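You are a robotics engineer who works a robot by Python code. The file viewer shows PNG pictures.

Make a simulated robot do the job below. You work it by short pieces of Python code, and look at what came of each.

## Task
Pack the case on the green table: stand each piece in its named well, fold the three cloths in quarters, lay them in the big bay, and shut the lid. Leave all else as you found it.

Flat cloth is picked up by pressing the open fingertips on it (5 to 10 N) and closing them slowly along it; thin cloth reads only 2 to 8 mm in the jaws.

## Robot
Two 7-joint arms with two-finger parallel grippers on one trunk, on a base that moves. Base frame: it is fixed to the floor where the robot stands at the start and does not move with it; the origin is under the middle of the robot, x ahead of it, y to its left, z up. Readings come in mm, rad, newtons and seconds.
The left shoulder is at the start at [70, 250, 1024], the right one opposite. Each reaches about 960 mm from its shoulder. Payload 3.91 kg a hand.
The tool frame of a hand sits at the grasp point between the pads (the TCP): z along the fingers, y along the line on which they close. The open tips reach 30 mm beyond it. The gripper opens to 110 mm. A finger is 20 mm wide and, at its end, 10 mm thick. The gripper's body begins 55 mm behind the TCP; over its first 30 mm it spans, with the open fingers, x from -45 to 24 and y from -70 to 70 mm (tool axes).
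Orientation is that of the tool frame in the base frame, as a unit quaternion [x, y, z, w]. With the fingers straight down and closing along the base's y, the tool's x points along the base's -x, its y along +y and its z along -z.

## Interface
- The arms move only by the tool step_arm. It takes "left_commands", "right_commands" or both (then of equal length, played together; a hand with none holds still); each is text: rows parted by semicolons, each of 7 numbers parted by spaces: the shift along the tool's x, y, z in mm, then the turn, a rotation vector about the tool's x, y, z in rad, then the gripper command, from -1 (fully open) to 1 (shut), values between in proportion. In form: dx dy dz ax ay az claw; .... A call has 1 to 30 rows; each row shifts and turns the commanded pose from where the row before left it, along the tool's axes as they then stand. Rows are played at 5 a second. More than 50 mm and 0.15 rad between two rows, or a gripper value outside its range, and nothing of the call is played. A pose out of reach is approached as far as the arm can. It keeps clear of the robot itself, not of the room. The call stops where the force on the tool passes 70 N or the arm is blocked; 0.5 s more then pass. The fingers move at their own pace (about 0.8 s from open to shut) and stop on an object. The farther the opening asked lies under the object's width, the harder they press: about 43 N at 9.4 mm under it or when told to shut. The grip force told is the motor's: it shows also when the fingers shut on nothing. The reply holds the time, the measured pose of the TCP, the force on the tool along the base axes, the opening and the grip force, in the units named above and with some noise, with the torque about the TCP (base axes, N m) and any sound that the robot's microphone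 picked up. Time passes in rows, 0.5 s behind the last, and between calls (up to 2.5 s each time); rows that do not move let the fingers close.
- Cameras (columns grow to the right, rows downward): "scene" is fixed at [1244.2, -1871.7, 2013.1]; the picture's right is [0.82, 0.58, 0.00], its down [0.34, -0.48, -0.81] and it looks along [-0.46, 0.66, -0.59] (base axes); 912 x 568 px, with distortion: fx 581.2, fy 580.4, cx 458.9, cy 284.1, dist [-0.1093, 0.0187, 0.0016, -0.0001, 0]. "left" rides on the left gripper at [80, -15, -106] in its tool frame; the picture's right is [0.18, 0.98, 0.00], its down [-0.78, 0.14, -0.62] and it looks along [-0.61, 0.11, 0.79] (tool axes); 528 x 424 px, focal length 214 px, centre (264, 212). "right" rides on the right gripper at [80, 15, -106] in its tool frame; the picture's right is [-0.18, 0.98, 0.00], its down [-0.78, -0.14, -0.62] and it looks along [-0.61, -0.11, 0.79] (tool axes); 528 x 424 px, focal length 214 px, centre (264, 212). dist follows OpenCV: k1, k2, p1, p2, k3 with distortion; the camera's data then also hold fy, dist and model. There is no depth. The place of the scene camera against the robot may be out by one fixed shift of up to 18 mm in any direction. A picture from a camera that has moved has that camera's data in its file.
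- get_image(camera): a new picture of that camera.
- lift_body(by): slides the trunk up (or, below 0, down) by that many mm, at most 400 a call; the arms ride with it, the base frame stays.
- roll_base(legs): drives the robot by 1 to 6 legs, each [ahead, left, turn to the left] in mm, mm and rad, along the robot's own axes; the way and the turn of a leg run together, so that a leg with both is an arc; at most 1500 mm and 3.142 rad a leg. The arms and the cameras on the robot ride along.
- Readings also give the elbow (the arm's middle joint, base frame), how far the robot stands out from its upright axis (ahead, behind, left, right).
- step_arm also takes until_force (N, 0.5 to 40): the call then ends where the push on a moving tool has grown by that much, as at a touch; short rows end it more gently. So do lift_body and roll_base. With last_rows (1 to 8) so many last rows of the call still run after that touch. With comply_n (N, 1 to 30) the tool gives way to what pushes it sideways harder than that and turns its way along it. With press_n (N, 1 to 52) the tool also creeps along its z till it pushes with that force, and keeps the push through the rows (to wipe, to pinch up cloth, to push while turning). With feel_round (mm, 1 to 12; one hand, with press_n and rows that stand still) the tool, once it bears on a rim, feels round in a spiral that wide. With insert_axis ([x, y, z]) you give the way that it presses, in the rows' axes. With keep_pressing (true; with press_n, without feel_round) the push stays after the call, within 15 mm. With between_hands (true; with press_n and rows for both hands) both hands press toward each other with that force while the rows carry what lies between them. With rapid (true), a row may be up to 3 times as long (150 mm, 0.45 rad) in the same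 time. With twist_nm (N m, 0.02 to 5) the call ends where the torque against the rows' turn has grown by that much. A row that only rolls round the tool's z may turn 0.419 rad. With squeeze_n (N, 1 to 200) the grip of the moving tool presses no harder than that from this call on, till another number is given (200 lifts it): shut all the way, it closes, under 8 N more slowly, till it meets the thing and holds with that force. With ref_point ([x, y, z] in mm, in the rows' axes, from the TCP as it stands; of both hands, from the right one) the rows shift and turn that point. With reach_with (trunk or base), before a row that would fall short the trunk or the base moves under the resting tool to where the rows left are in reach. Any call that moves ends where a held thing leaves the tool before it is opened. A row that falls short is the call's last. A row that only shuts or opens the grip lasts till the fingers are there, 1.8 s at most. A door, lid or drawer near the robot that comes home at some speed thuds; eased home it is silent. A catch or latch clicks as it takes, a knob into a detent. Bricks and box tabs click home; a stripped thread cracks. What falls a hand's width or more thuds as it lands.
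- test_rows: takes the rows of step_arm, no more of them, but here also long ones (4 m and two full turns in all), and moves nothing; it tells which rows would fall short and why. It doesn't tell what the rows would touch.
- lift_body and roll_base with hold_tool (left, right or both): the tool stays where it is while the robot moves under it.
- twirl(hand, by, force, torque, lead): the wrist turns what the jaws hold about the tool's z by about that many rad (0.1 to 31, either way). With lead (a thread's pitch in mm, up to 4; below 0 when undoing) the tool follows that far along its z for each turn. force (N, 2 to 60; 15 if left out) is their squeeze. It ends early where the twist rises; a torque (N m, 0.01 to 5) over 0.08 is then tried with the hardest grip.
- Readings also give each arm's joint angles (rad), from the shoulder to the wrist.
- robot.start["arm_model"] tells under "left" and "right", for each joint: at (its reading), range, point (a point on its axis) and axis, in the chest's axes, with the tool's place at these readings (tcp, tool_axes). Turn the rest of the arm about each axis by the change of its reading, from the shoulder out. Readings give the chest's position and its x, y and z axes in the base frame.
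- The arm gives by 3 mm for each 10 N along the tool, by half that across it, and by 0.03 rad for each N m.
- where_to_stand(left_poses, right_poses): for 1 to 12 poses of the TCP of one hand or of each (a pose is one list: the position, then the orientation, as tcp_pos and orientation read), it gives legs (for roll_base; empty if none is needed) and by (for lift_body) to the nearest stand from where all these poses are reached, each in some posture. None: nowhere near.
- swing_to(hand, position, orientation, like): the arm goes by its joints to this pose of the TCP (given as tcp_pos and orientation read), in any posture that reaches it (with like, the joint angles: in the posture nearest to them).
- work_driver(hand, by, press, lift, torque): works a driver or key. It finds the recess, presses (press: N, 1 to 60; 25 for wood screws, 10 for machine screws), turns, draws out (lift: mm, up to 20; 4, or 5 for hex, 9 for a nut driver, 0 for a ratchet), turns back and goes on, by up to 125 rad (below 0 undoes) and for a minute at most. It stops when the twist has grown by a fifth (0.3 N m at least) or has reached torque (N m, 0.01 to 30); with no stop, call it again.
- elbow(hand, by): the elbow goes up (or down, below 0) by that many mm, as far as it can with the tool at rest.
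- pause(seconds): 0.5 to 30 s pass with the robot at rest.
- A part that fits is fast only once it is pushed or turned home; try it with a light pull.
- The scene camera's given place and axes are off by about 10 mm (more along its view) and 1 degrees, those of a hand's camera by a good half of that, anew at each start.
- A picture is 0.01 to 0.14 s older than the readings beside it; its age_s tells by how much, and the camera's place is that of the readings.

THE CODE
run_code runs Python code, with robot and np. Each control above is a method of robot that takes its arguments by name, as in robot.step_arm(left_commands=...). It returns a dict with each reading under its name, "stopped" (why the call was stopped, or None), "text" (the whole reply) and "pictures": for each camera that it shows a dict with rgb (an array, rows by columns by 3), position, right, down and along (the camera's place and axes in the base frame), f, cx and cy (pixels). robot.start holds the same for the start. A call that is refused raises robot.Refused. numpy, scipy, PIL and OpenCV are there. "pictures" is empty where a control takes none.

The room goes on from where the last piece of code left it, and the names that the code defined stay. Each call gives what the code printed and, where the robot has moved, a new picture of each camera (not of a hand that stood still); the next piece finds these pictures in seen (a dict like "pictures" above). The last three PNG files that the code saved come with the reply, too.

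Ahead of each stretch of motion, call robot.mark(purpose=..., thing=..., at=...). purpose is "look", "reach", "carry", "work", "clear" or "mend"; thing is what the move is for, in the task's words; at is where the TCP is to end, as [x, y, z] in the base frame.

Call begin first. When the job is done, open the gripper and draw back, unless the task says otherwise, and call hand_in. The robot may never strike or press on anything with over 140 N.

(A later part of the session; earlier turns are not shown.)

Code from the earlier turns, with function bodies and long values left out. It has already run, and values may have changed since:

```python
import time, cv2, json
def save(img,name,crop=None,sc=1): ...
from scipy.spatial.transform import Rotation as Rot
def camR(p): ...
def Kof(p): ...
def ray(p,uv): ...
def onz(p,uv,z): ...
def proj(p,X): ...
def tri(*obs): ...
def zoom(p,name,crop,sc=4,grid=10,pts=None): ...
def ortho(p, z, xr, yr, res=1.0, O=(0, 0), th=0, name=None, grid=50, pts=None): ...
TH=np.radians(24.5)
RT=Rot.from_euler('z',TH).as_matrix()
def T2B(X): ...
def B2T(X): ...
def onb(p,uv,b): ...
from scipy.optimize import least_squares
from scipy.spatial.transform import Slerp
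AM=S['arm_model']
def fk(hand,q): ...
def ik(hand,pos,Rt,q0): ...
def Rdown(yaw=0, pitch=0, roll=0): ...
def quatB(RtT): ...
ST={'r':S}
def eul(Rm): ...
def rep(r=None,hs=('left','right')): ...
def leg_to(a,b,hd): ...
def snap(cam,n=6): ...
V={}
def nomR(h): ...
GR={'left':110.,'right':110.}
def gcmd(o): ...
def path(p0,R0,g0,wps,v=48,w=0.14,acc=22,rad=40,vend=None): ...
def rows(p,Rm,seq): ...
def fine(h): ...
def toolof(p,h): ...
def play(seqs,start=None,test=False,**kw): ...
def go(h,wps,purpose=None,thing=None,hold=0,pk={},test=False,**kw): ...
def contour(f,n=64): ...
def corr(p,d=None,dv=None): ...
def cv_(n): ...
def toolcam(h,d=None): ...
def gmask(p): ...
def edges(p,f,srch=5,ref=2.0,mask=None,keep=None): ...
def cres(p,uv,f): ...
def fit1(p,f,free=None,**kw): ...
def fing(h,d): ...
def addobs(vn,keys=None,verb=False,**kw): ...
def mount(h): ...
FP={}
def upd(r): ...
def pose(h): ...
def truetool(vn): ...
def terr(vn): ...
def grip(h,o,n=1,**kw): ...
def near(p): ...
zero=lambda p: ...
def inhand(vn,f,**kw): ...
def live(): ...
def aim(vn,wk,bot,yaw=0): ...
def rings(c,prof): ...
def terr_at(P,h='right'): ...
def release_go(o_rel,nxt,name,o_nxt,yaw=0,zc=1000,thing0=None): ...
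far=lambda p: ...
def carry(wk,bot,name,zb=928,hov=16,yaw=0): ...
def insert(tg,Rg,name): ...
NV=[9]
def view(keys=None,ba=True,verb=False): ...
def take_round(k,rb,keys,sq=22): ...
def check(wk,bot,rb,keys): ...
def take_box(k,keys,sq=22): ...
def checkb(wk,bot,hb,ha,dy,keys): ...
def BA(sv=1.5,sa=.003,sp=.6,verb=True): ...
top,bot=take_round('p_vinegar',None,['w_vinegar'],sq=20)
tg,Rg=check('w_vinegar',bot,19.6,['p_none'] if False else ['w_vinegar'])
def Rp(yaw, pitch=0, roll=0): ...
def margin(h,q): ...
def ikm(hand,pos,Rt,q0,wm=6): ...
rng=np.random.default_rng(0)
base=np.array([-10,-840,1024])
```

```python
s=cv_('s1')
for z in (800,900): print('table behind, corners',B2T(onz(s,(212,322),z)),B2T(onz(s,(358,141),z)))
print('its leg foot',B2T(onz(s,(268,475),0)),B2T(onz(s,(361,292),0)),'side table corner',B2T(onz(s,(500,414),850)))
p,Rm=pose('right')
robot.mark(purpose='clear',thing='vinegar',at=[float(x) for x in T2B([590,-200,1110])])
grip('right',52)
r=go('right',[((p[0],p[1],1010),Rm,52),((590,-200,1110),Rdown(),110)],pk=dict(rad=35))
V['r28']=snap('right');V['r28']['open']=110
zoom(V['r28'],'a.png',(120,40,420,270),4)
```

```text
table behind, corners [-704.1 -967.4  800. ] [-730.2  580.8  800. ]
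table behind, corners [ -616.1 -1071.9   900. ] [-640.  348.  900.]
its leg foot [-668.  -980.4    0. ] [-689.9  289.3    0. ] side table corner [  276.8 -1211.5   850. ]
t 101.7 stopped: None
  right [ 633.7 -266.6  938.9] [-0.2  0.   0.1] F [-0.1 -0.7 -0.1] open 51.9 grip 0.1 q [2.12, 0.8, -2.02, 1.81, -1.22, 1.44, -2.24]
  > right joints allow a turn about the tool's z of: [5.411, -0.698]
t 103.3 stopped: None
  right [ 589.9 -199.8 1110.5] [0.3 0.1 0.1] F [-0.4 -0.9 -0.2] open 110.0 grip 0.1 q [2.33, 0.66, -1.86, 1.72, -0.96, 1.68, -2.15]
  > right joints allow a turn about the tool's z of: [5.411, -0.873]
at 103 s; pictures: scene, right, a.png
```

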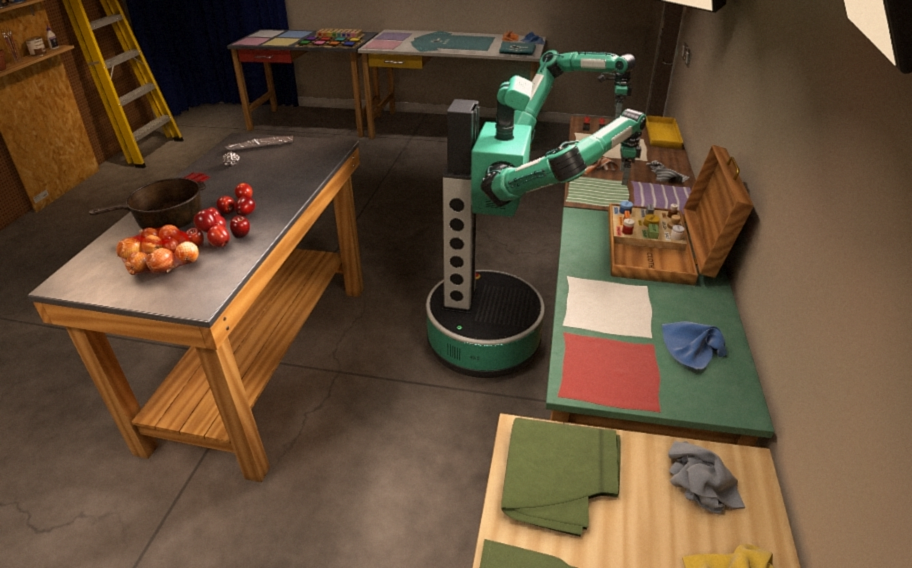

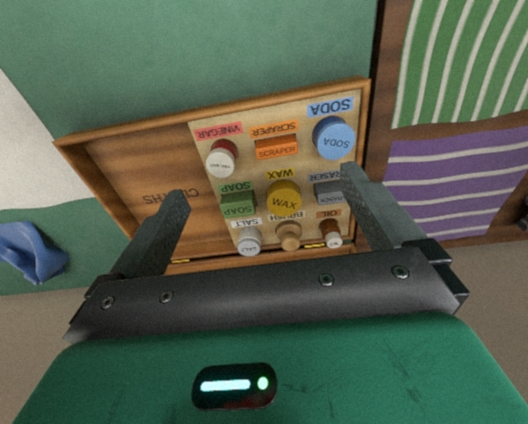

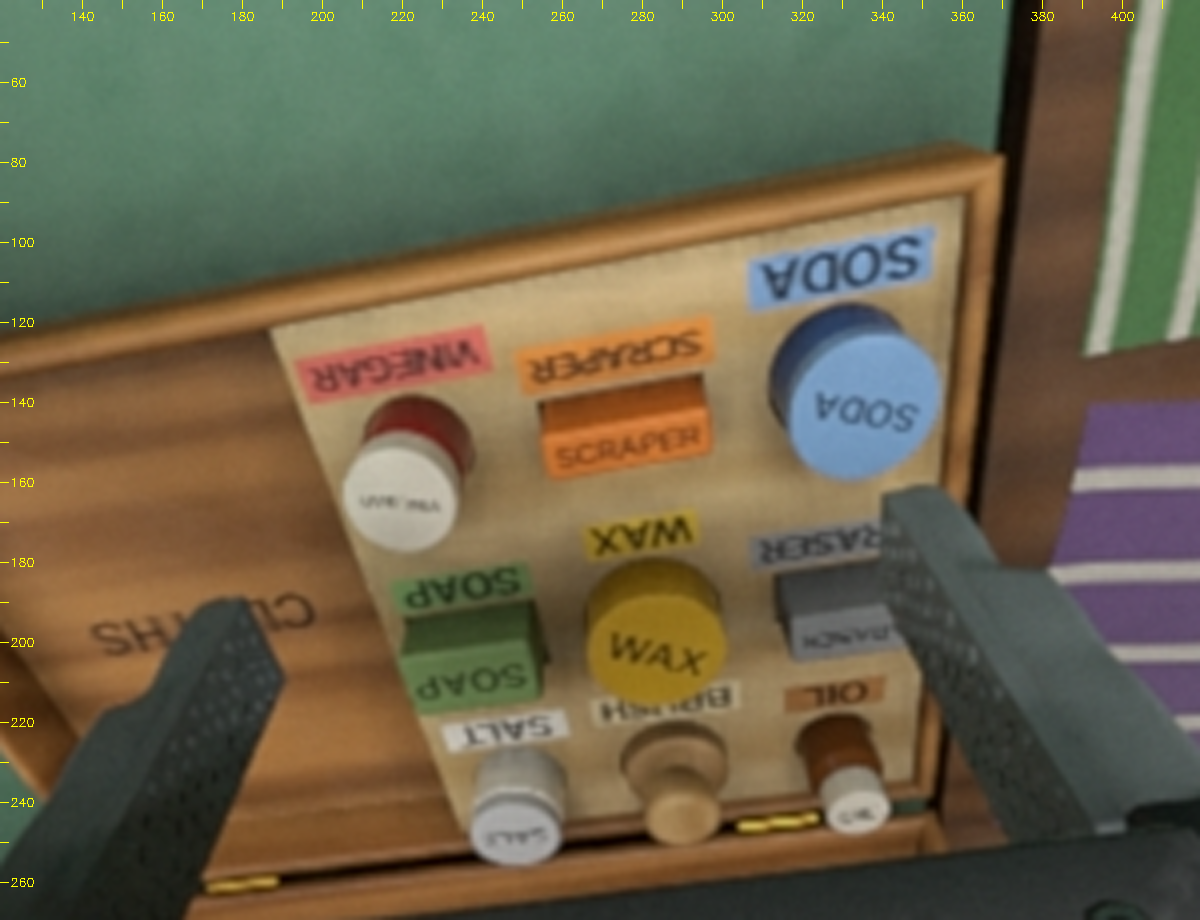

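```python
np.set_printoptions(precision=2)
for hz in (1024,1120):
  base=np.array([-10,-840,hz])
  for h,q,bs in (('left',np.array([1.75,.71,-1.75,1.44,1.72,-1.54,-.85]),(-572,-875)),('right',np.array([1.81,.09,-1.87,1.15,-1.23,1.43,-.57]),(-810,-1112))):
    for b in bs:
      for a,z,pt in ((668,880,0),(556,1010,15),(435,890,35)):
        q,e=ikm(h,np.array([a,b,z])-base,Rp(-90,pt),q);print(hz,h,a,b,q,round(e,1),round(margin(h,q).min(),2),(fk(h,q)[2][3]+base).round())
np.set_printoptions(precision=1)
robot.mark(purpose='reach',thing='cloths',at=[float(x) for x in T2B([515,-1020,1110])])
r=upd(robot.roll_base(legs=[leg_to(-10,-840,0)]));ST['stand']=2;rep(r);print(B2T(list(r['robot x, y, heading'][:2])+[0]),np.degrees(r['robot x, y, heading'][2]))
```

```text
1024 left 668 -572 [ 1.79  0.69 -1.8   1.41  1.75 -1.51 -0.88] 0.0 0.5 [ 371. -351. 1089.]
1024 left 556 -572 [ 2.11  0.93 -1.8   1.9   1.73 -1.51 -0.62] 0.0 0.5 [ 279. -283. 1153.]
1024 left 435 -572 [ 1.86  1.21 -1.8   2.51  1.08 -1.36 -0.21] 6.1 0.0 [ 210. -223. 1066.]
1024 left 668 -875 [ 1.73  0.09 -1.73  1.11  1.78 -1.52 -0.57] 0.0 0.49 [ 452. -574. 1086.]
1024 left 556 -875 [ 2.    0.24 -1.67  1.63  1.74 -1.51 -0.19] 0.0 0.5 [ 414. -516. 1189.]
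1024 left 435 -875 [ 1.92  0.18 -1.79  2.18  1.21 -1.51  0.47] 0.0 0.33 [ 431. -538. 1157.]
1024 right 668 -810 [ 1.78  0.09 -1.81  1.12 -1.29  1.47 -0.58] 0.0 0.49 [  450. -1108.  1102.]
1024 right 556 -810 [ 2.05  0.24 -1.72  1.63 -1.36  1.46 -0.2 ] 0.0 0.55 [  407. -1167.  1204.]
1024 right 435 -810 [ 1.95  0.18 -1.82  2.19 -1.92  1.47  0.48] 0.0 0.32 [  427. -1144.  1169.]
1024 right 668 -1112 [ 1.79  0.69 -1.8   1.41 -1.39  1.51 -0.88] 0.0 0.5 [  370. -1332.  1089.]
1024 right 556 -1112 [ 2.11  0.93 -1.81  1.9  -1.42  1.51 -0.63] 0.0 0.5 [  277. -1400.  1152.]
1024 right 435 -1112 [ 1.4   1.22 -1.29  2.51 -2.09  1.51 -0.3 ] 6.0 0.0 [  211. -1460.  1003.]
1120 left 668 -572 [ 1.62  0.69 -1.79  1.41  1.64 -1.39 -0.87] 0.0 0.61 [ 378. -351. 1134.]
1120 left 556 -572 [ 1.83  0.97 -1.7   1.98  1.52 -1.45 -0.56] 0.0 0.53 [ 291. -271. 1181.]
1120 left 435 -572 [ 1.53  1.21 -1.83  2.51  0.71 -1.3  -0.11] 0.1 0.01 [ 217. -224. 1110.]
1120 left 668 -875 [ 1.5   0.1  -1.6   1.11  1.52 -1.51 -0.56] 0.0 0.5 [ 456. -572. 1093.]
1120 left 556 -875 [ 1.78  0.25 -1.63  1.71  1.51 -1.51 -0.11] 0.0 0.5 [ 441. -510. 1201.]
1120 left 435 -875 [ 1.72  0.14 -1.92  2.16  0.97 -1.51  0.55] 0.0 0.35 [ 452. -551. 1175.]
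1120 right 668 -810 [ 1.63  0.09 -1.84  1.12 -1.4   1.37 -0.57] 0.0 0.49 [  457. -1106.  1141.]
1120 right 556 -810 [ 1.9   0.25 -1.77  1.71 -1.53  1.38 -0.11] 0.0 0.62 [  430. -1169.  1243.]
1120 right 435 -810 [ 1.73  0.15 -1.92  2.17 -2.18  1.51  0.55] 0.0 0.34 [  452. -1133.  1176.]
1120 right 668 -1112 [ 1.55  0.7  -1.68  1.41 -1.56  1.45 -0.87] 0.0 0.55 [  375. -1334.  1113.]
1120 right 556 -1112 [ 1.74  0.98 -1.59  1.98 -1.65  1.51 -0.57] 0.0 0.5 [  292. -1412.  1162.]
1120 right 435 -1112 [ 1.46  1.22 -1.75  2.51 -2.43  1.31 -0.14] 0.1 0.01 [  211. -1460.  1100.]
t 107.8 stopped: None
  left [ 498.1 -496.8 1175.4] [ 1.3  0.3 -0.4] F [-0.8 -0.1  0.1] open 110.0 grip 0.0 q [-0.39, 2.35, 0.82, 1.64, 2.31, -1.74, 0.61]
  right [  527.1 -1006.2  1109.9] [ 1.8 -0.  -0. ] F [-0.2 -0.7  0.3] open 110.0 grip 0.1 q [2.33, 0.66, -1.86, 1.72, -0.96, 1.69, -2.15]
[   0.4 -836.5    0. ] 25.6112134423478
at 108 s; pictures: scene, right, left
```

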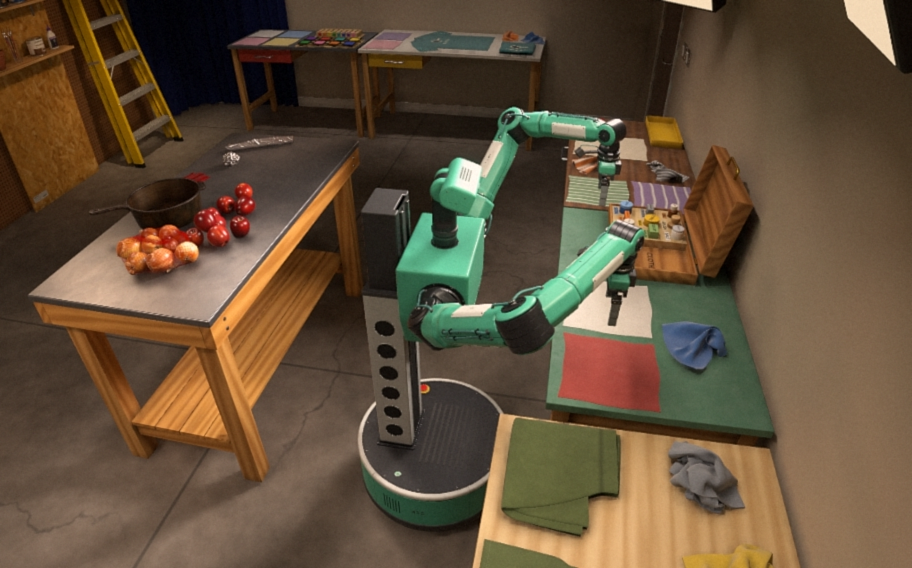

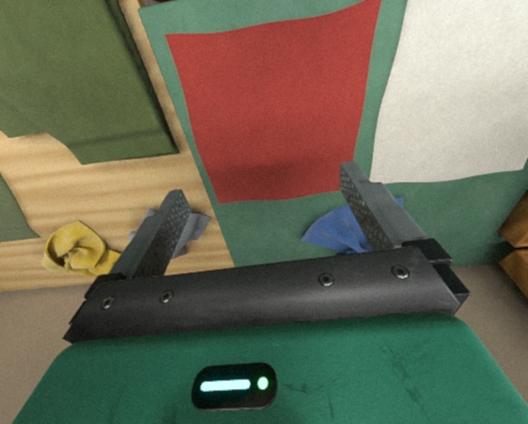

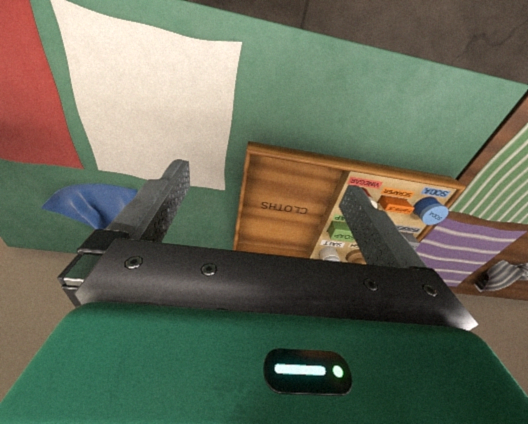

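```python
V['r29']=snap('right');V['l2']=snap('left');V['s2']=snap('scene')
for n in ('r29','l2'): V[n]['stand']=2
def topv(n,name,z=851,xr=(370,990),yr=(-1170,-500),res=.6,pts=None): return ortho(cv_(n),z,xr,yr,res,th=TH,name=name,pts=pts)
topv('r29','a.png');topv('l2','b.png',yr=(-1000,-280))
def corners(n,col,z=851,xr=(380,760),yr=(-1170,-500)):
    im=ortho(cv_(n),z,xr,yr,.5,th=TH).astype(int);r,g,b=im[...,0],im[...,1],im[...,2]
    m={'white':(r>150)&(g>140)&(b>125)&(r>=g-6),'red':(r>g+35)&(abs(g-b)<25),'blue':(b>g+8)&(b>r+15)}[col].astype(np.uint8)
    m=cv2.morphologyEx(m,cv2.MORPH_OPEN,np.ones((3,3),np.uint8))
    cs,_=cv2.findContours(m,cv2.RETR_EXTERNAL,cv2.CHAIN_APPROX_NONE);c=max(cs,key=cv2.contourArea)[:,0]
    P=np.c_[xr[1]-c[:,1]*.5,yr[1]-c[:,0]*.5]
    return np.array([P[(P@d).argmax()] for d in ((1,1),(1,-1),(-1,-1),(-1,1))])
for n in ('s1','r29','l2'):
    for c in ('white','red'): print(n,c,corners(n,c).tolist())
```

```text
s1 white [[693.0, -555.5], [688.0, -828.5], [418.5, -820.5], [423.0, -546.0]]
s1 red [[692.0, -859.5], [688.5, -1128.0], [420.5, -1120.0], [426.0, -852.0]]
r29 white [[695.5, -551.5], [681.0, -823.5], [434.0, -817.0], [455.0, -675.5]]
r29 red [[695.0, -879.5], [691.0, -1122.5], [422.0, -1117.0], [429.0, -848.5]]
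l2 white [[697.5, -556.5], [696.5, -827.5], [428.5, -821.5], [425.0, -549.5]]
l2 red [[700.0, -860.5], [706.0, -1020.0], [441.5, -891.0], [434.0, -851.0]]
at 108 s; pictures: a.png, b.png
```

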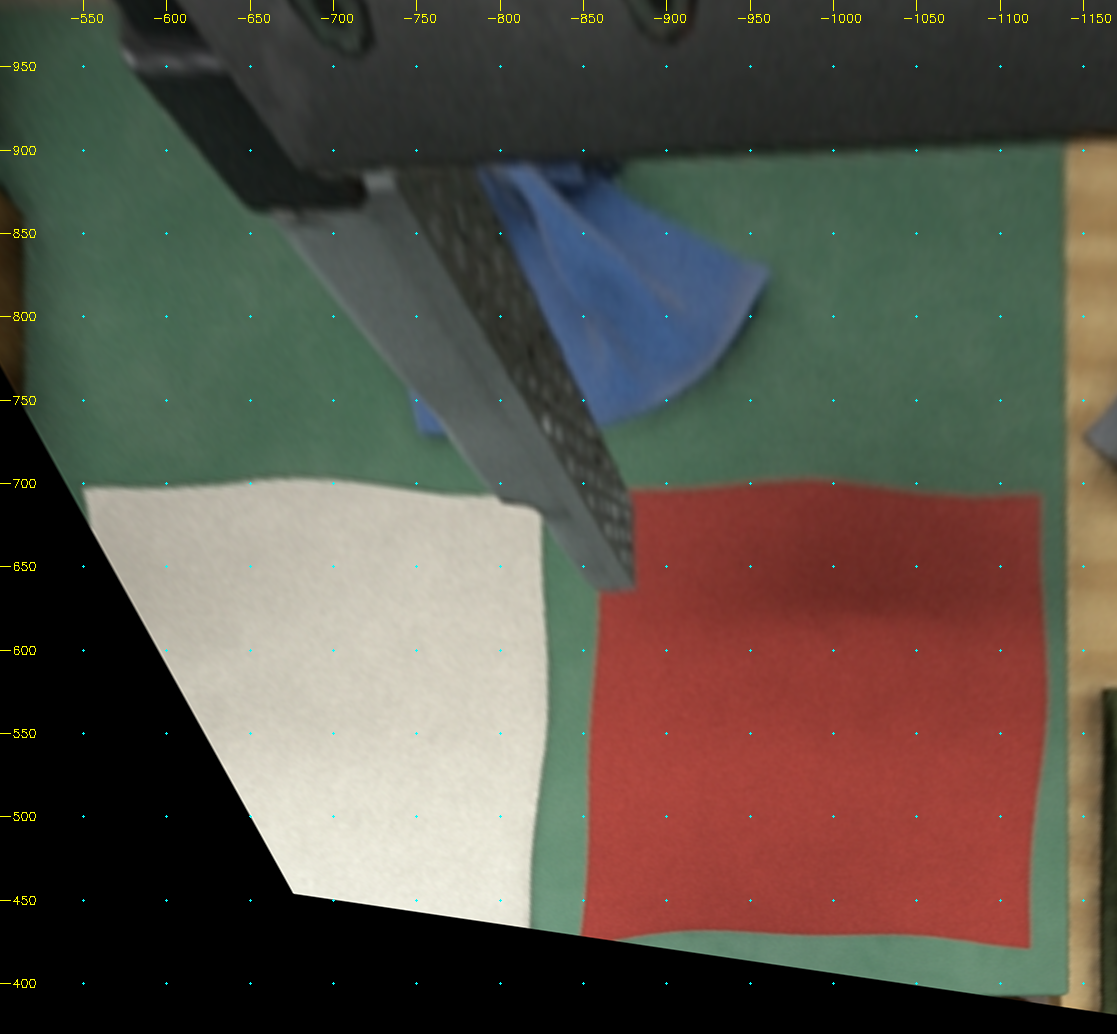

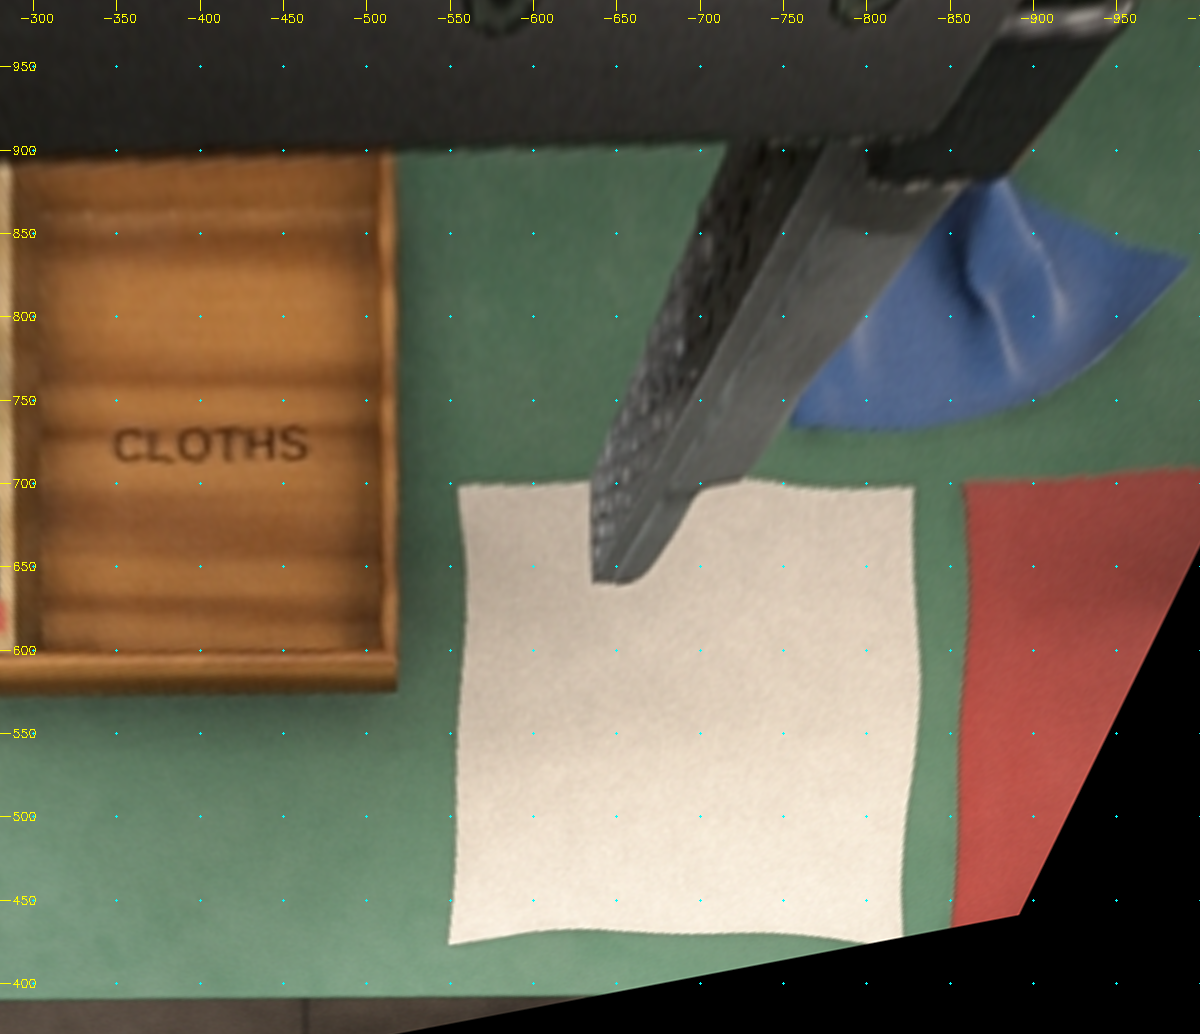

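```python
def chest():
    r=ST['r'];return B2T(r['chest position']),RT.T@np.array(r['chest axes']).T
def fkT(h,q):
    c,Rc=chest();p,Rm,pts=fk(h,q);return c+Rc@p,Rc@Rm,pts@Rc.T+c
def ikT(h,P,Rt,q0):
    c,Rc=chest();return ikm(h,Rc.T@(np.array(P,float)-c),Rc.T@Rt,np.array(q0,float))
q0=np.array(ST['r']['left_joint angles']);print(fkT('left',q0)[0],pose('left')[0])
for tgt in [(650,-580,1000),(600,-580,1060)]:
    q1,e=ikT('left',tgt,Rp(-90),[1.79,0.69,-1.8,1.41,1.75,-1.51,-0.88]);print(q1.round(2).tolist(),e)
    for u in np.linspace(0,1,9):
        p,Rm,pts=fkT('left',q0+(q1-q0)*u);print(p.round(),Rm[:,2].round(1),'elbow',pts[3].round(),'wrist',pts[5].round())
```

```text
[ 494.5 -497.1 1177.5] [ 498.1 -496.8 1175.4]
[2.15, 0.61, -2.06, 1.43, 2.05, -1.52, -0.9] 0.0013418417229658231
[ 495. -497. 1178.] [ 0. -0. -1.] elbow [ 184. -308. 1288.] wrist [ 493. -496. 1368.]
[ 458. -354. 1173.] [ 0.1 -0.1 -1. ] elbow [  93. -251. 1242.] wrist [ 436. -328. 1360.]
[ 429. -262. 1112.] [ 0.2 -0.3 -0.9] elbow [  45. -210. 1161.] wrist [ 392. -202. 1289.]
[ 440. -240. 1025.] [ 0.2 -0.5 -0.8] elbow [  50. -188. 1073.] wrist [ 401. -146. 1185.]
[ 490. -286.  953.] [ 0.1 -0.6 -0.8] elbow [ 105. -188. 1006.] wrist [ 463. -167. 1099.]
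[ 553. -378.  921.] [ 0.  -0.7 -0.7] elbow [ 190. -207.  984.] wrist [ 549. -252. 1063.]
[ 601. -480.  925.] [-0.1 -0.6 -0.8] elbow [ 276. -245. 1016.] wrist [ 618. -372. 1081.]
[ 630. -556.  951.] [-0.1 -0.3 -0.9] elbow [ 336. -299. 1095.] wrist [ 650. -492. 1129.]
[ 650. -580. 1000.] [-0.  0. -1.] elbow [ 349. -365. 1201.] wrist [ 650. -580. 1190.]
[2.31, 0.66, -2.09, 1.54, 2.14, -1.57, -0.86] 0.008732383782237198
[ 495. -497. 1178.] [ 0. -0. -1.] elbow [ 184. -308. 1288.] wrist [ 493. -496. 1368.]
[ 451. -359. 1178.] [ 0.1 -0.1 -1. ] elbow [  89. -252. 1244.] wrist [ 430. -333. 1365.]
[ 419. -273. 1124.] [ 0.2 -0.3 -0.9] elbow [  38. -211. 1164.] wrist [ 383. -213. 1300.]
[ 428. -256. 1047.] [ 0.2 -0.5 -0.8] elbow [  44. -189. 1077.] wrist [ 390. -160. 1206.]
[ 476. -304.  988.] [ 0.1 -0.6 -0.8] elbow [  99. -187. 1015.] wrist [ 451. -182. 1132.]
[ 533. -394.  969.] [ 0.  -0.7 -0.7] elbow [ 183. -204. 1000.] wrist [ 531. -267. 1111.]
[ 573. -491.  983.] [-0.1 -0.6 -0.8] elbow [ 264. -239. 1042.] wrist [ 591. -384. 1138.]
[ 592. -562. 1012.] [-0.1 -0.3 -0.9] elbow [ 313. -289. 1129.] wrist [ 611. -499. 1191.]
[ 600. -580. 1060.] [ 0. -0. -1.] elbow [ 309. -351. 1238.] wrist [ 600. -580. 1250.]
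at 108 s; pictures: none, as the robot has not moved
```

```python
def swing(h,P,Rt,like):
    r=upd(robot.swing_to(hand=h,position=[float(x) for x in T2B(P)],orientation=[float(x) for x in quatB(Rt)],like=[float(x) for x in like]));rep(r,(h,));return r
tgt=(615,-578,1070)
q1,e=ikT('left',tgt,Rp(-90),[2.0,0.7,-1.75,1.5,1.8,-1.55,-0.85]);print(q1.round(2).tolist(),e)
robot.mark(purpose='reach',thing='white cloth',at=[float(x) for x in T2B(tgt)])
try: r=swing('left',tgt,Rp(-90),q1)
except robot.Refused as ex: print('refused',ex)
```

```text
[2.31, 0.62, -2.1, 1.47, 2.15, -1.59, -0.9] 0.011127061767214647
t 115.2 stopped: None
  left [ 616.1 -577.8 1070. ] [-90.1   0.3  -0.3] F [-1.1 -0.2  0.5] open 110.0 grip 0.0 q [2.26, 0.65, -2.01, 1.48, 2.1, -1.64, -0.87]
at 115 s; pictures: scene, left
```

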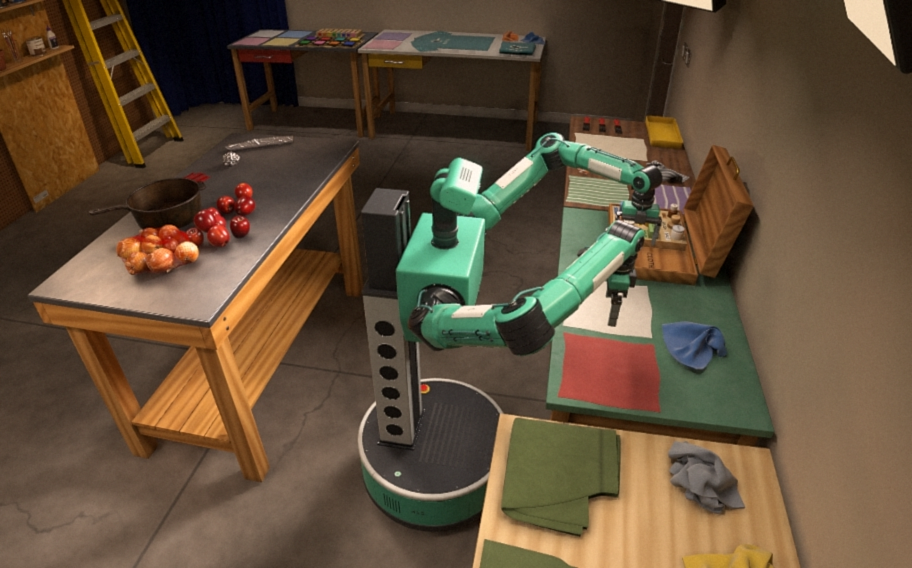

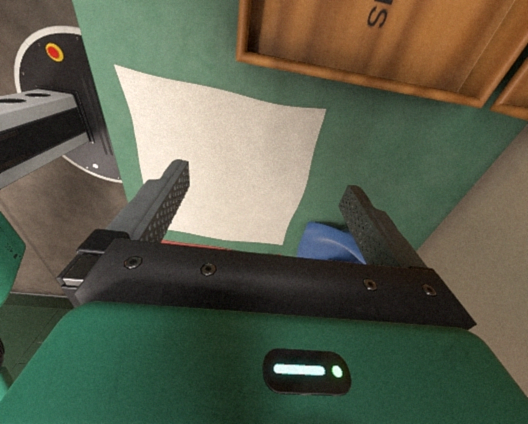

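```python
V['l3']=snap('left');print(corners('l3','white').tolist())
def stretch(p0,R0,g0,s,N):
    if len(s)==N: return s
    s=[(p0,R0,g0)]+list(s);n=len(s);X=np.array([x[0] for x in s]);G=[x[2] for x in s];sl=Slerp(range(n),Rot.from_matrix(np.array([x[1] for x in s])))
    return [(np.array([np.interp(t,range(n),X[:,k]) for k in range(3)]),sl(t).as_matrix(),float(np.interp(t,range(n),G))) for t in np.linspace(0,n-1,N+1)[1:]]
def go2(wl,wr,purpose=None,thing=None,hold=0,pk={},test=False,**kw):
    ss={h:path(*pose(h),GR[h],w,**pk) for h,w in (('left',wl),('right',wr))};N=max(len(s) for s in ss.values())
    ss={h:stretch(*pose(h),GR[h],s,N) for h,s in ss.items()};ss={h:s+[s[-1]]*hold for h,s in ss.items()}
    if purpose and not test: robot.mark(purpose=purpose,thing=thing,at=[float(x) for x in T2B(ss['right'][-1][0])])
    r=play(ss,test=test,**kw)
    if r: rep(r)
    return r
R9=Rp(-90)
wl=[((668,-577,950),R9,40),((668,-577,897),R9,40)];wr=[((663.5,-806,960),R9,40),((663.5,-806,897),R9,40)]
go2(wl,wr,test=True)
r=go2(wl,wr,'reach','white cloth',pk=dict(w=.145))
```

```text
[[694.5, -556.0], [692.5, -826.0], [457.5, -819.5], [423.0, -549.5]]
every row is in reach
t 119.2 stopped: None
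  left [ 668.4 -576.6  896.8] [-89.8  -0.2  -0.1] F [-0.8 -0.2  0.2] open 40.1 grip 0.1 q [2.0, 0.62, -2.08, 1.45, 1.94, -1.38, -0.88]
  right [ 663.7 -805.7  897.8] [-89.9   0.1  -0.3] F [-0.2 -0.5  0. ] open 40.1 grip 0.1 q [2.05, 0.04, -2.2, 1.23, -0.89, 1.24, -0.64]
  > left joints allow a turn about the tool's z of: [2.094, -4.014]
  > right joints allow a turn about the tool's z of: [3.84, -2.443]
at 119 s; pictures: scene, right, left
```

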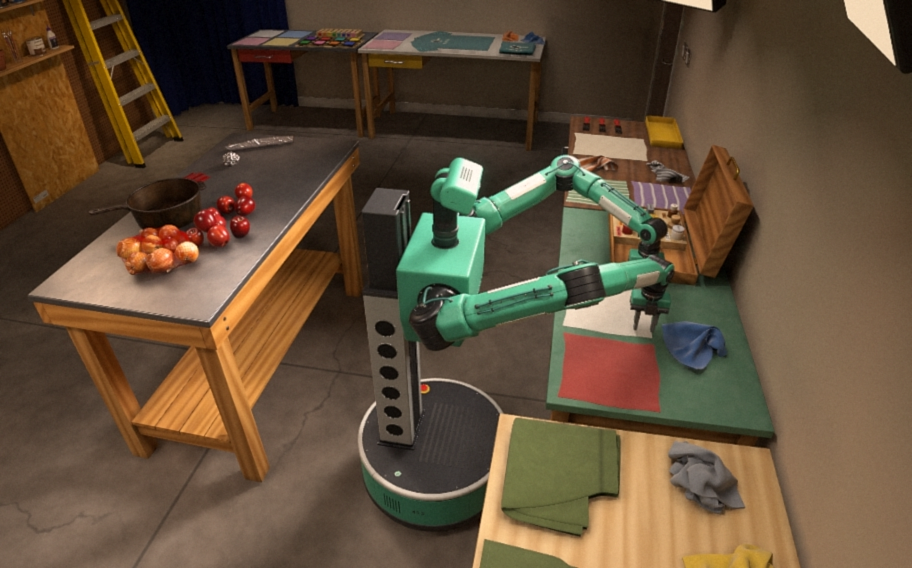

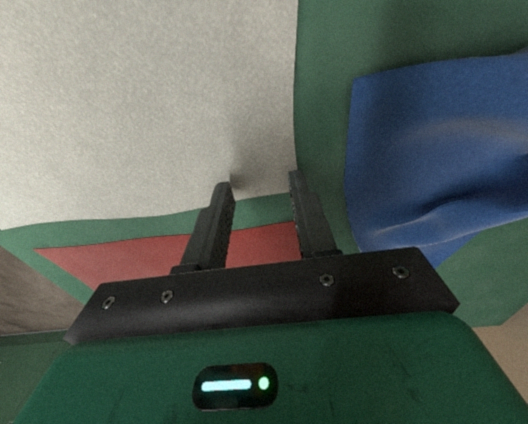

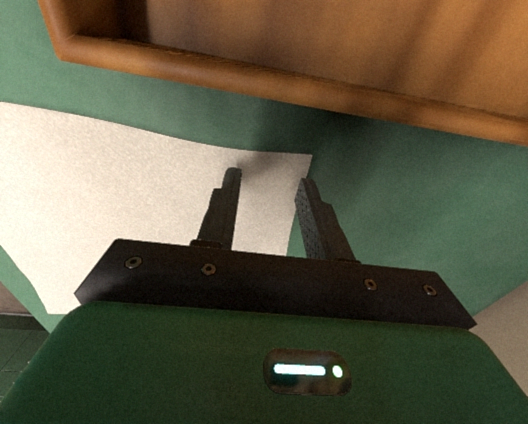

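```python
NL=[4]
def look(cams=('left','right')):
    FP.clear();out=[]
    for c in cams:
        if c=='scene': n='s%d'%(len([k for k in V if k[0]=='s'])+1)
        elif c=='left': n='l%d'%NL[0];NL[0]+=1
        else: NV[0]=max(NV[0],30);n='r%d'%NV[0];NV[0]+=1
        V[n]=snap(c);V[n]['stand']=ST['stand'];out.append(n)
    return out
def feet(h,z=851,o=None):
    p,Rm=pose(h);o=(o or ST['r'][h+'_opening'])/2
    return [np.r_[(p+Rm@[x,s*y,30])[:2],z] for s in (1,-1) for y in np.linspace(o,o+10,3) for x in np.linspace(-10,10,5)]
l,r_=look()
ortho(cv_(l),851,(600,740),(-640,-500),.2,th=TH,name='a.png',grid=10,pts=feet('left'))
ortho(cv_(r_),851,(600,740),(-880,-740),.2,th=TH,name='b.png',grid=10,pts=feet('right'))
```

```text
at 119 s; pictures: a.png, b.png
```

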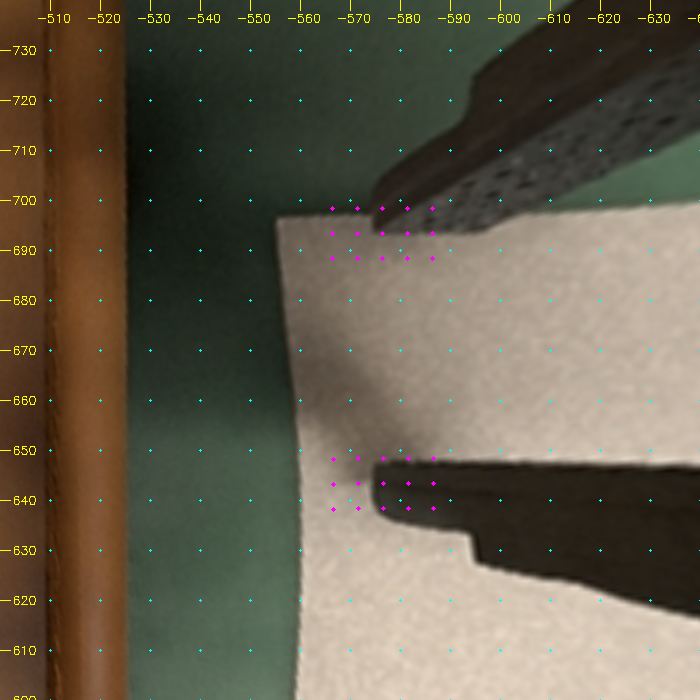

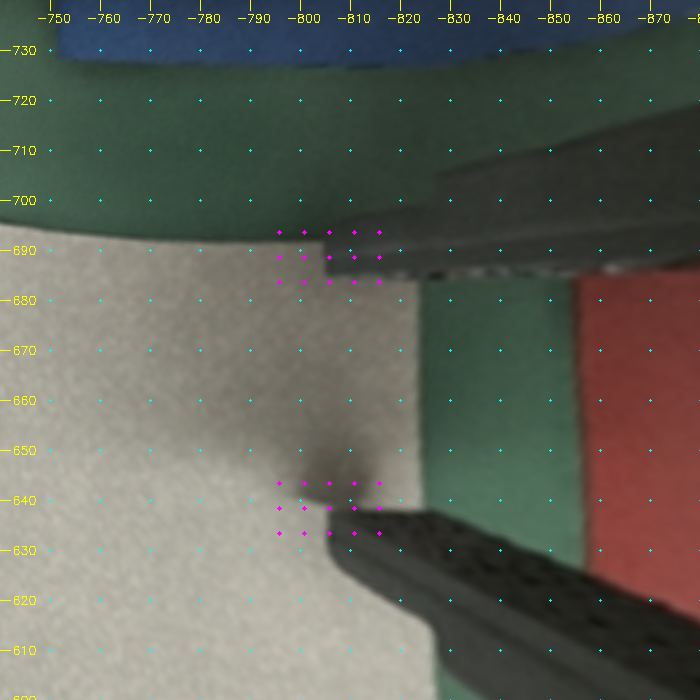

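```python
def raw(rowsd,**kw):
    r=upd(robot.step_arm(**{h+'_commands':';'.join(' '.join('%.4f'%v for v in x) for x in rw) for h,rw in rowsd.items()},**kw))
    for h,rw in rowsd.items(): GR[h]=(1-rw[-1][6])*55
    rep(r,tuple(rowsd));return r
robot.mark(purpose='work',thing='white cloth',at=[float(x) for x in T2B([645,-806,880])])
g=gcmd(40)
dn=[[0,0,7,0,0,0,g],[0,0,4,0,0,0,g]]+[[0,0,0,0,0,0,g]]*4
r=raw({'left':dn,'right':dn},press_n=7,keep_pressing=True,squeeze_n=200)
```

```text
t 120.6 stopped: None
  left [ 668.3 -576.4  884.9] [-89.8  -0.1   0.3] F [ 0.5 -0.9  7.6] open 40.1 grip 0.1 q [1.97, 0.63, -2.07, 1.46, 1.92, -1.36, -0.87]
  right [ 664.1 -805.8  883.1] [-89.9   0.1  -0.2] F [-0.9 -0.6  6.8] open 39.9 grip 0.0 q [2.02, 0.04, -2.2, 1.23, -0.9, 1.23, -0.64]
  > left joints allow a turn about the tool's z of: [2.094, -4.014]
  > right joints allow a turn about the tool's z of: [3.84, -2.443]
at 121 s; pictures: scene, right, left
```

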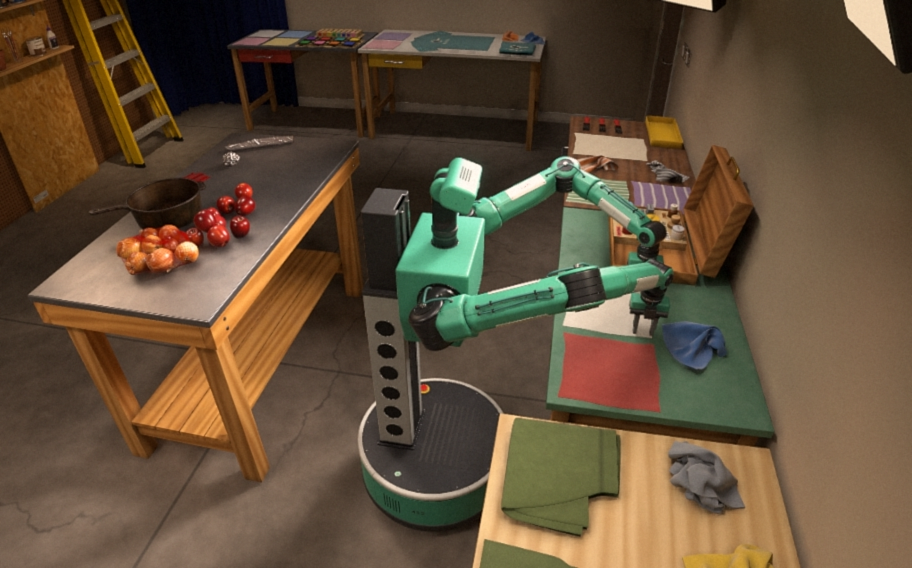

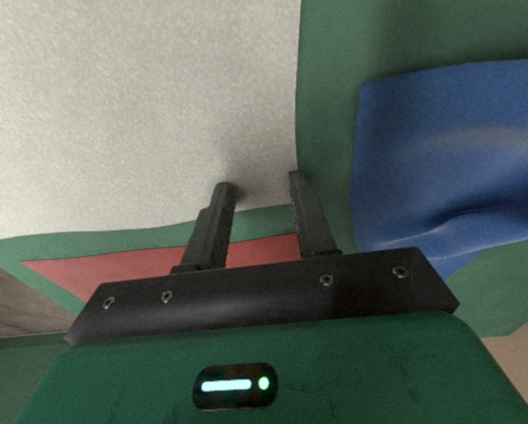

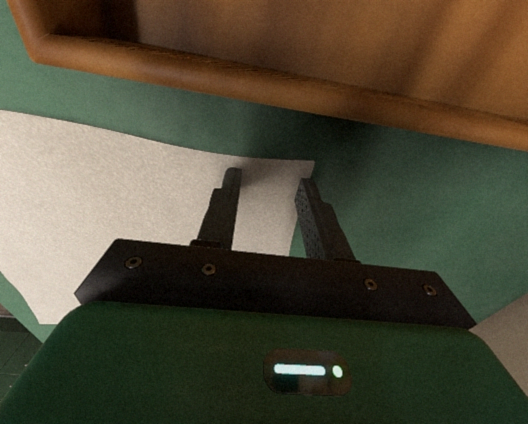

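```python
def closing(o0,sy,n=8): 
    return [[0,sy/n,0,0,0,0,gcmd(o0*(1-(i+1)/n))] for i in range(n)]+[[0,0,0,0,0,0,1]]
r=raw({'left':closing(40,-17),'right':closing(40,-17)},press_n=7)
l,r_,s=look(('left','right','scene'))
zoom(V[l],'a.png',(160,100,360,260),5);zoom(V[r_],'b.png',(160,100,360,260),5);zoom(V[s],'c.png',(550,260,700,360),7)
```

```text
t 122.7 stopped: None
  left [ 652.2 -576.8  884.9] [-89.9  -0.1   0.7] F [ 1.1 -0.5  6.9] open 2.3 grip 42.8 q [1.99, 0.66, -2.07, 1.53, 1.9, -1.35, -0.84]
  right [ 647.3 -805.3  883.4] [-89.9  -0.1   0.2] F [ 1.7 -0.1  5.8] open 2.3 grip 43.5 q [2.05, 0.06, -2.2, 1.31, -0.92, 1.19, -0.59]
  > left joints allow a turn about the tool's z of: [2.094, -4.014]
  > right joints allow a turn about the tool's z of: [3.84, -2.443]
at 123 s; pictures: scene, right, left, a.png, b.png, c.png
```

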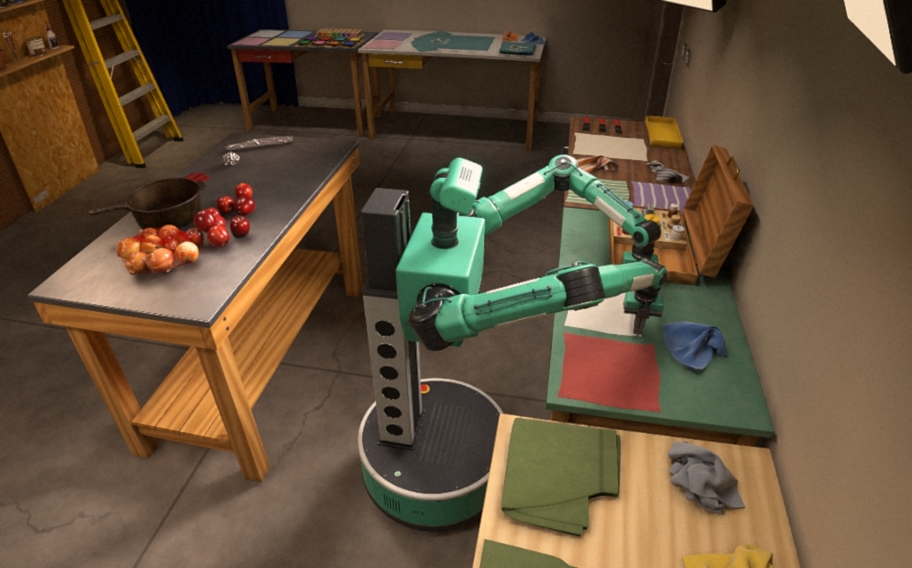

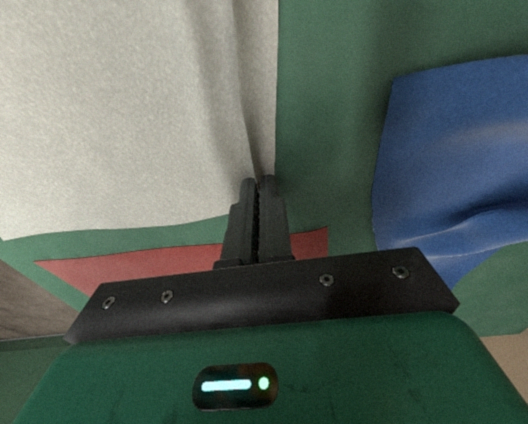

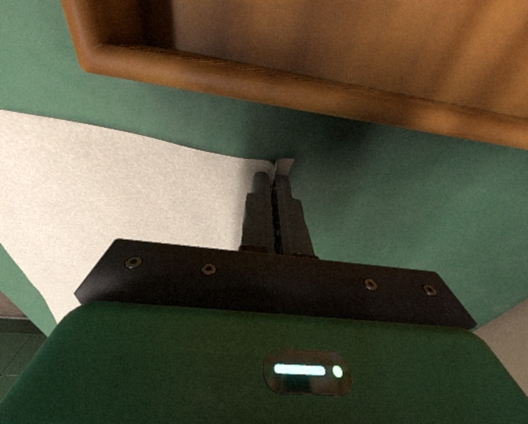

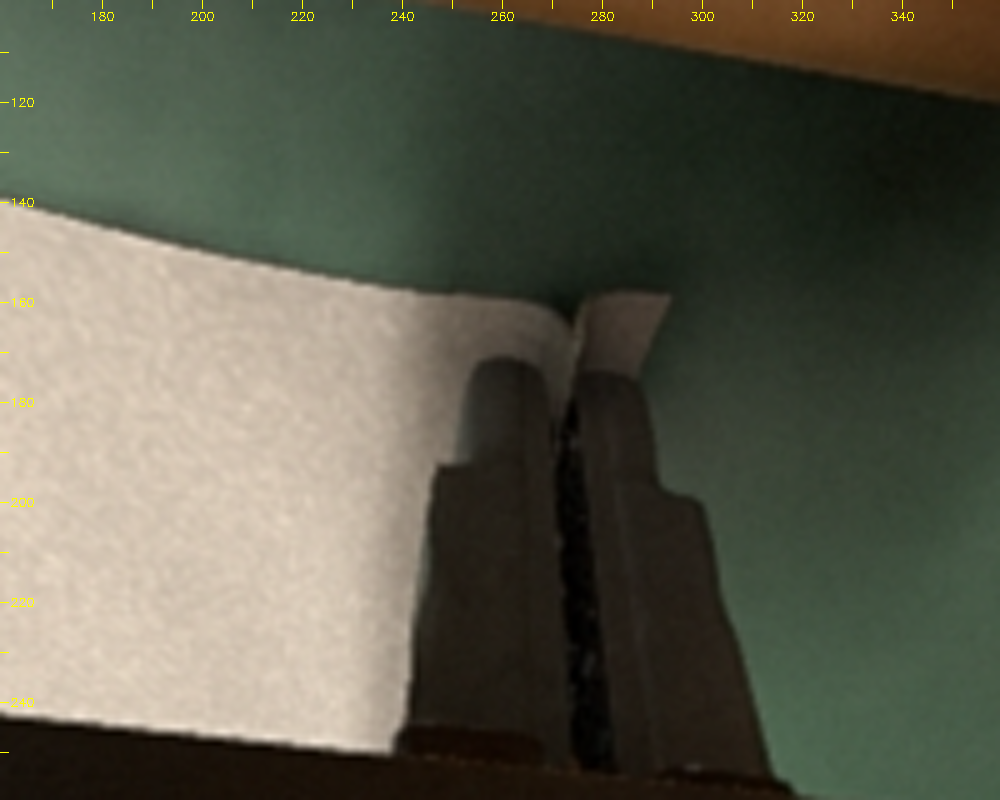

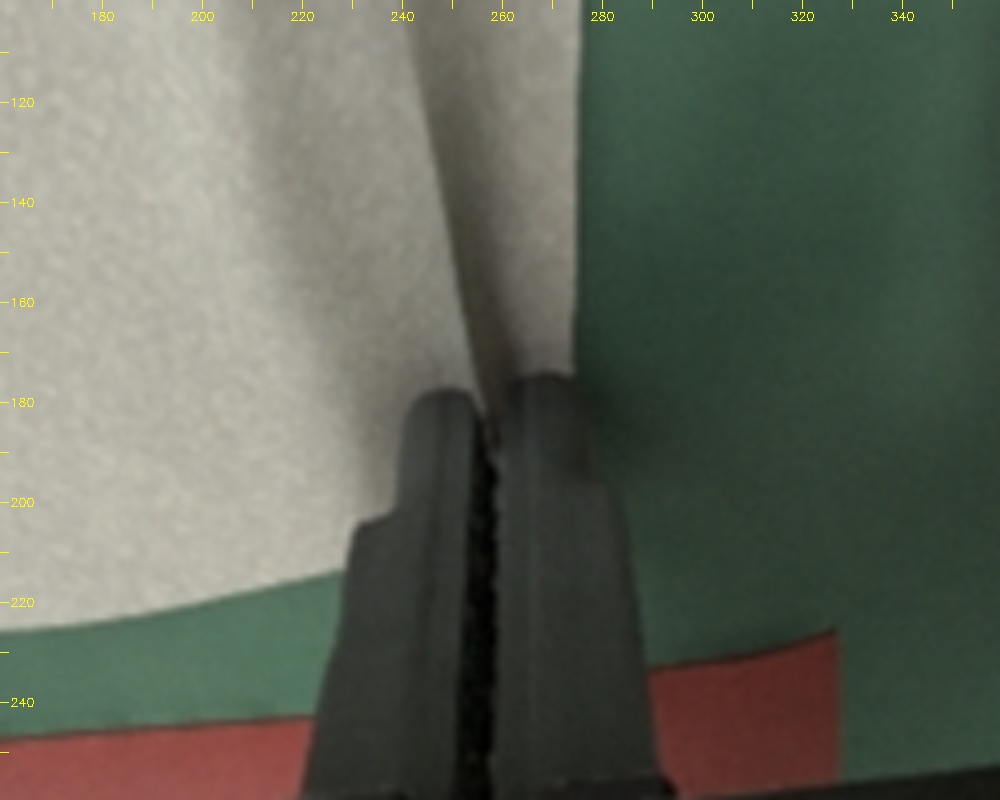

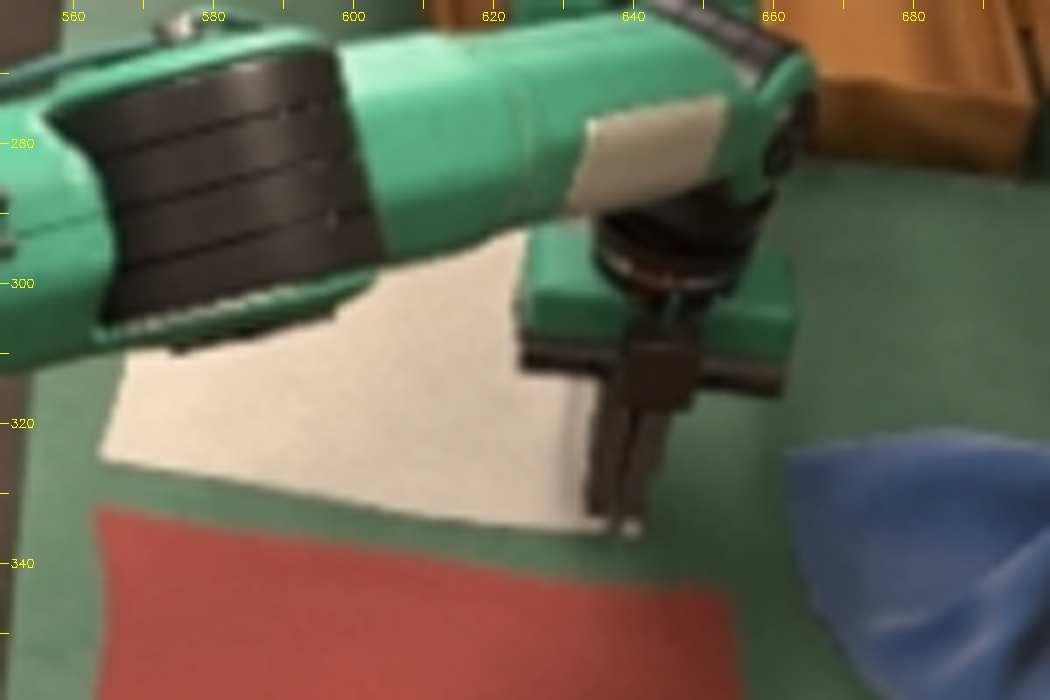

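```python
def tip(h): p,Rm=pose(h);return p+Rm[:,2]*30
def arc(h,T1,H,R1,N=14,g=0,t0=.3):
    p,R0=pose(h);T0=p+R0[:,2]*30;T1=np.array(T1,float);sl=Slerp([0,1],Rot.from_matrix([R0,R1]));out=[]
    for i in range(1,N+1):
        u=i/N;u=.5*u+.5*(3*u*u-2*u**3)
        w=.65*u+.35*(1-np.cos(np.pi*u))/2
        T=T0+(T1-T0)*w;T[2]+=H*np.sin(np.pi*u)
        k=np.clip((u-t0)/(.95-t0),0,1);Rm=sl(k).as_matrix();out.append((T-Rm[:,2]*30,Rm,g))
    return out
R1=Rp(-90,35)
ss={'left':arc('left',(471,-571,872),68,R1),'right':arc('right',(467,-800,871),68,R1)}
print(np.array([x[0]+x[1][:,2]*30 for x in ss['left']]).T.round())
play(ss,test=True)
robot.mark(purpose='work',thing='white cloth',at=[float(x) for x in T2B(ss['right'][-1][0])])
r=play(ss);rep(r)
l,r_,s=look(('left','right','scene'))
zoom(V[l],'a.png',(60,40,460,280),3);zoom(V[r_],'b.png',(60,40,460,280),3);zoom(V[s],'c.png',(530,260,680,360),7)
```

```text
[[ 647.  639.  629.  615.  599.  581.  562.  543.  524.  508.  495.  484.  476.  471.]
 [-577. -576. -576. -576. -575. -575. -574. -573. -573. -572. -572. -571. -571. -571.]
 [ 865.  877.  891.  905.  918.  927.  931.  931.  925.  915.  904.  892.  881.  872.]]
every row is in reach
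t 126.0 stopped: None
  left [ 453.1 -570.5  894.6] [-90.    0.1  34.5] F [-0.8 -0.8 -0.1] open 2.3 grip 43.0 q [2.22, 1.11, -2.17, 2.51, 1.11, -1.22, -0.12]
  right [ 449.4 -799.8  893.7] [-90.    0.3  34.4] F [-0.1  0.4 -0.1] open 2.3 grip 43.0 q [2.53, -0.09, -2.23, 2.19, -1.65, 0.82, 0.63]
  > left joints allow a turn about the tool's z of: [2.967, -3.142]
  > right joints allow a turn about the tool's z of: [2.443, -3.665]
at 126 s; pictures: scene, right, left, a.png, b.png, c.png
```

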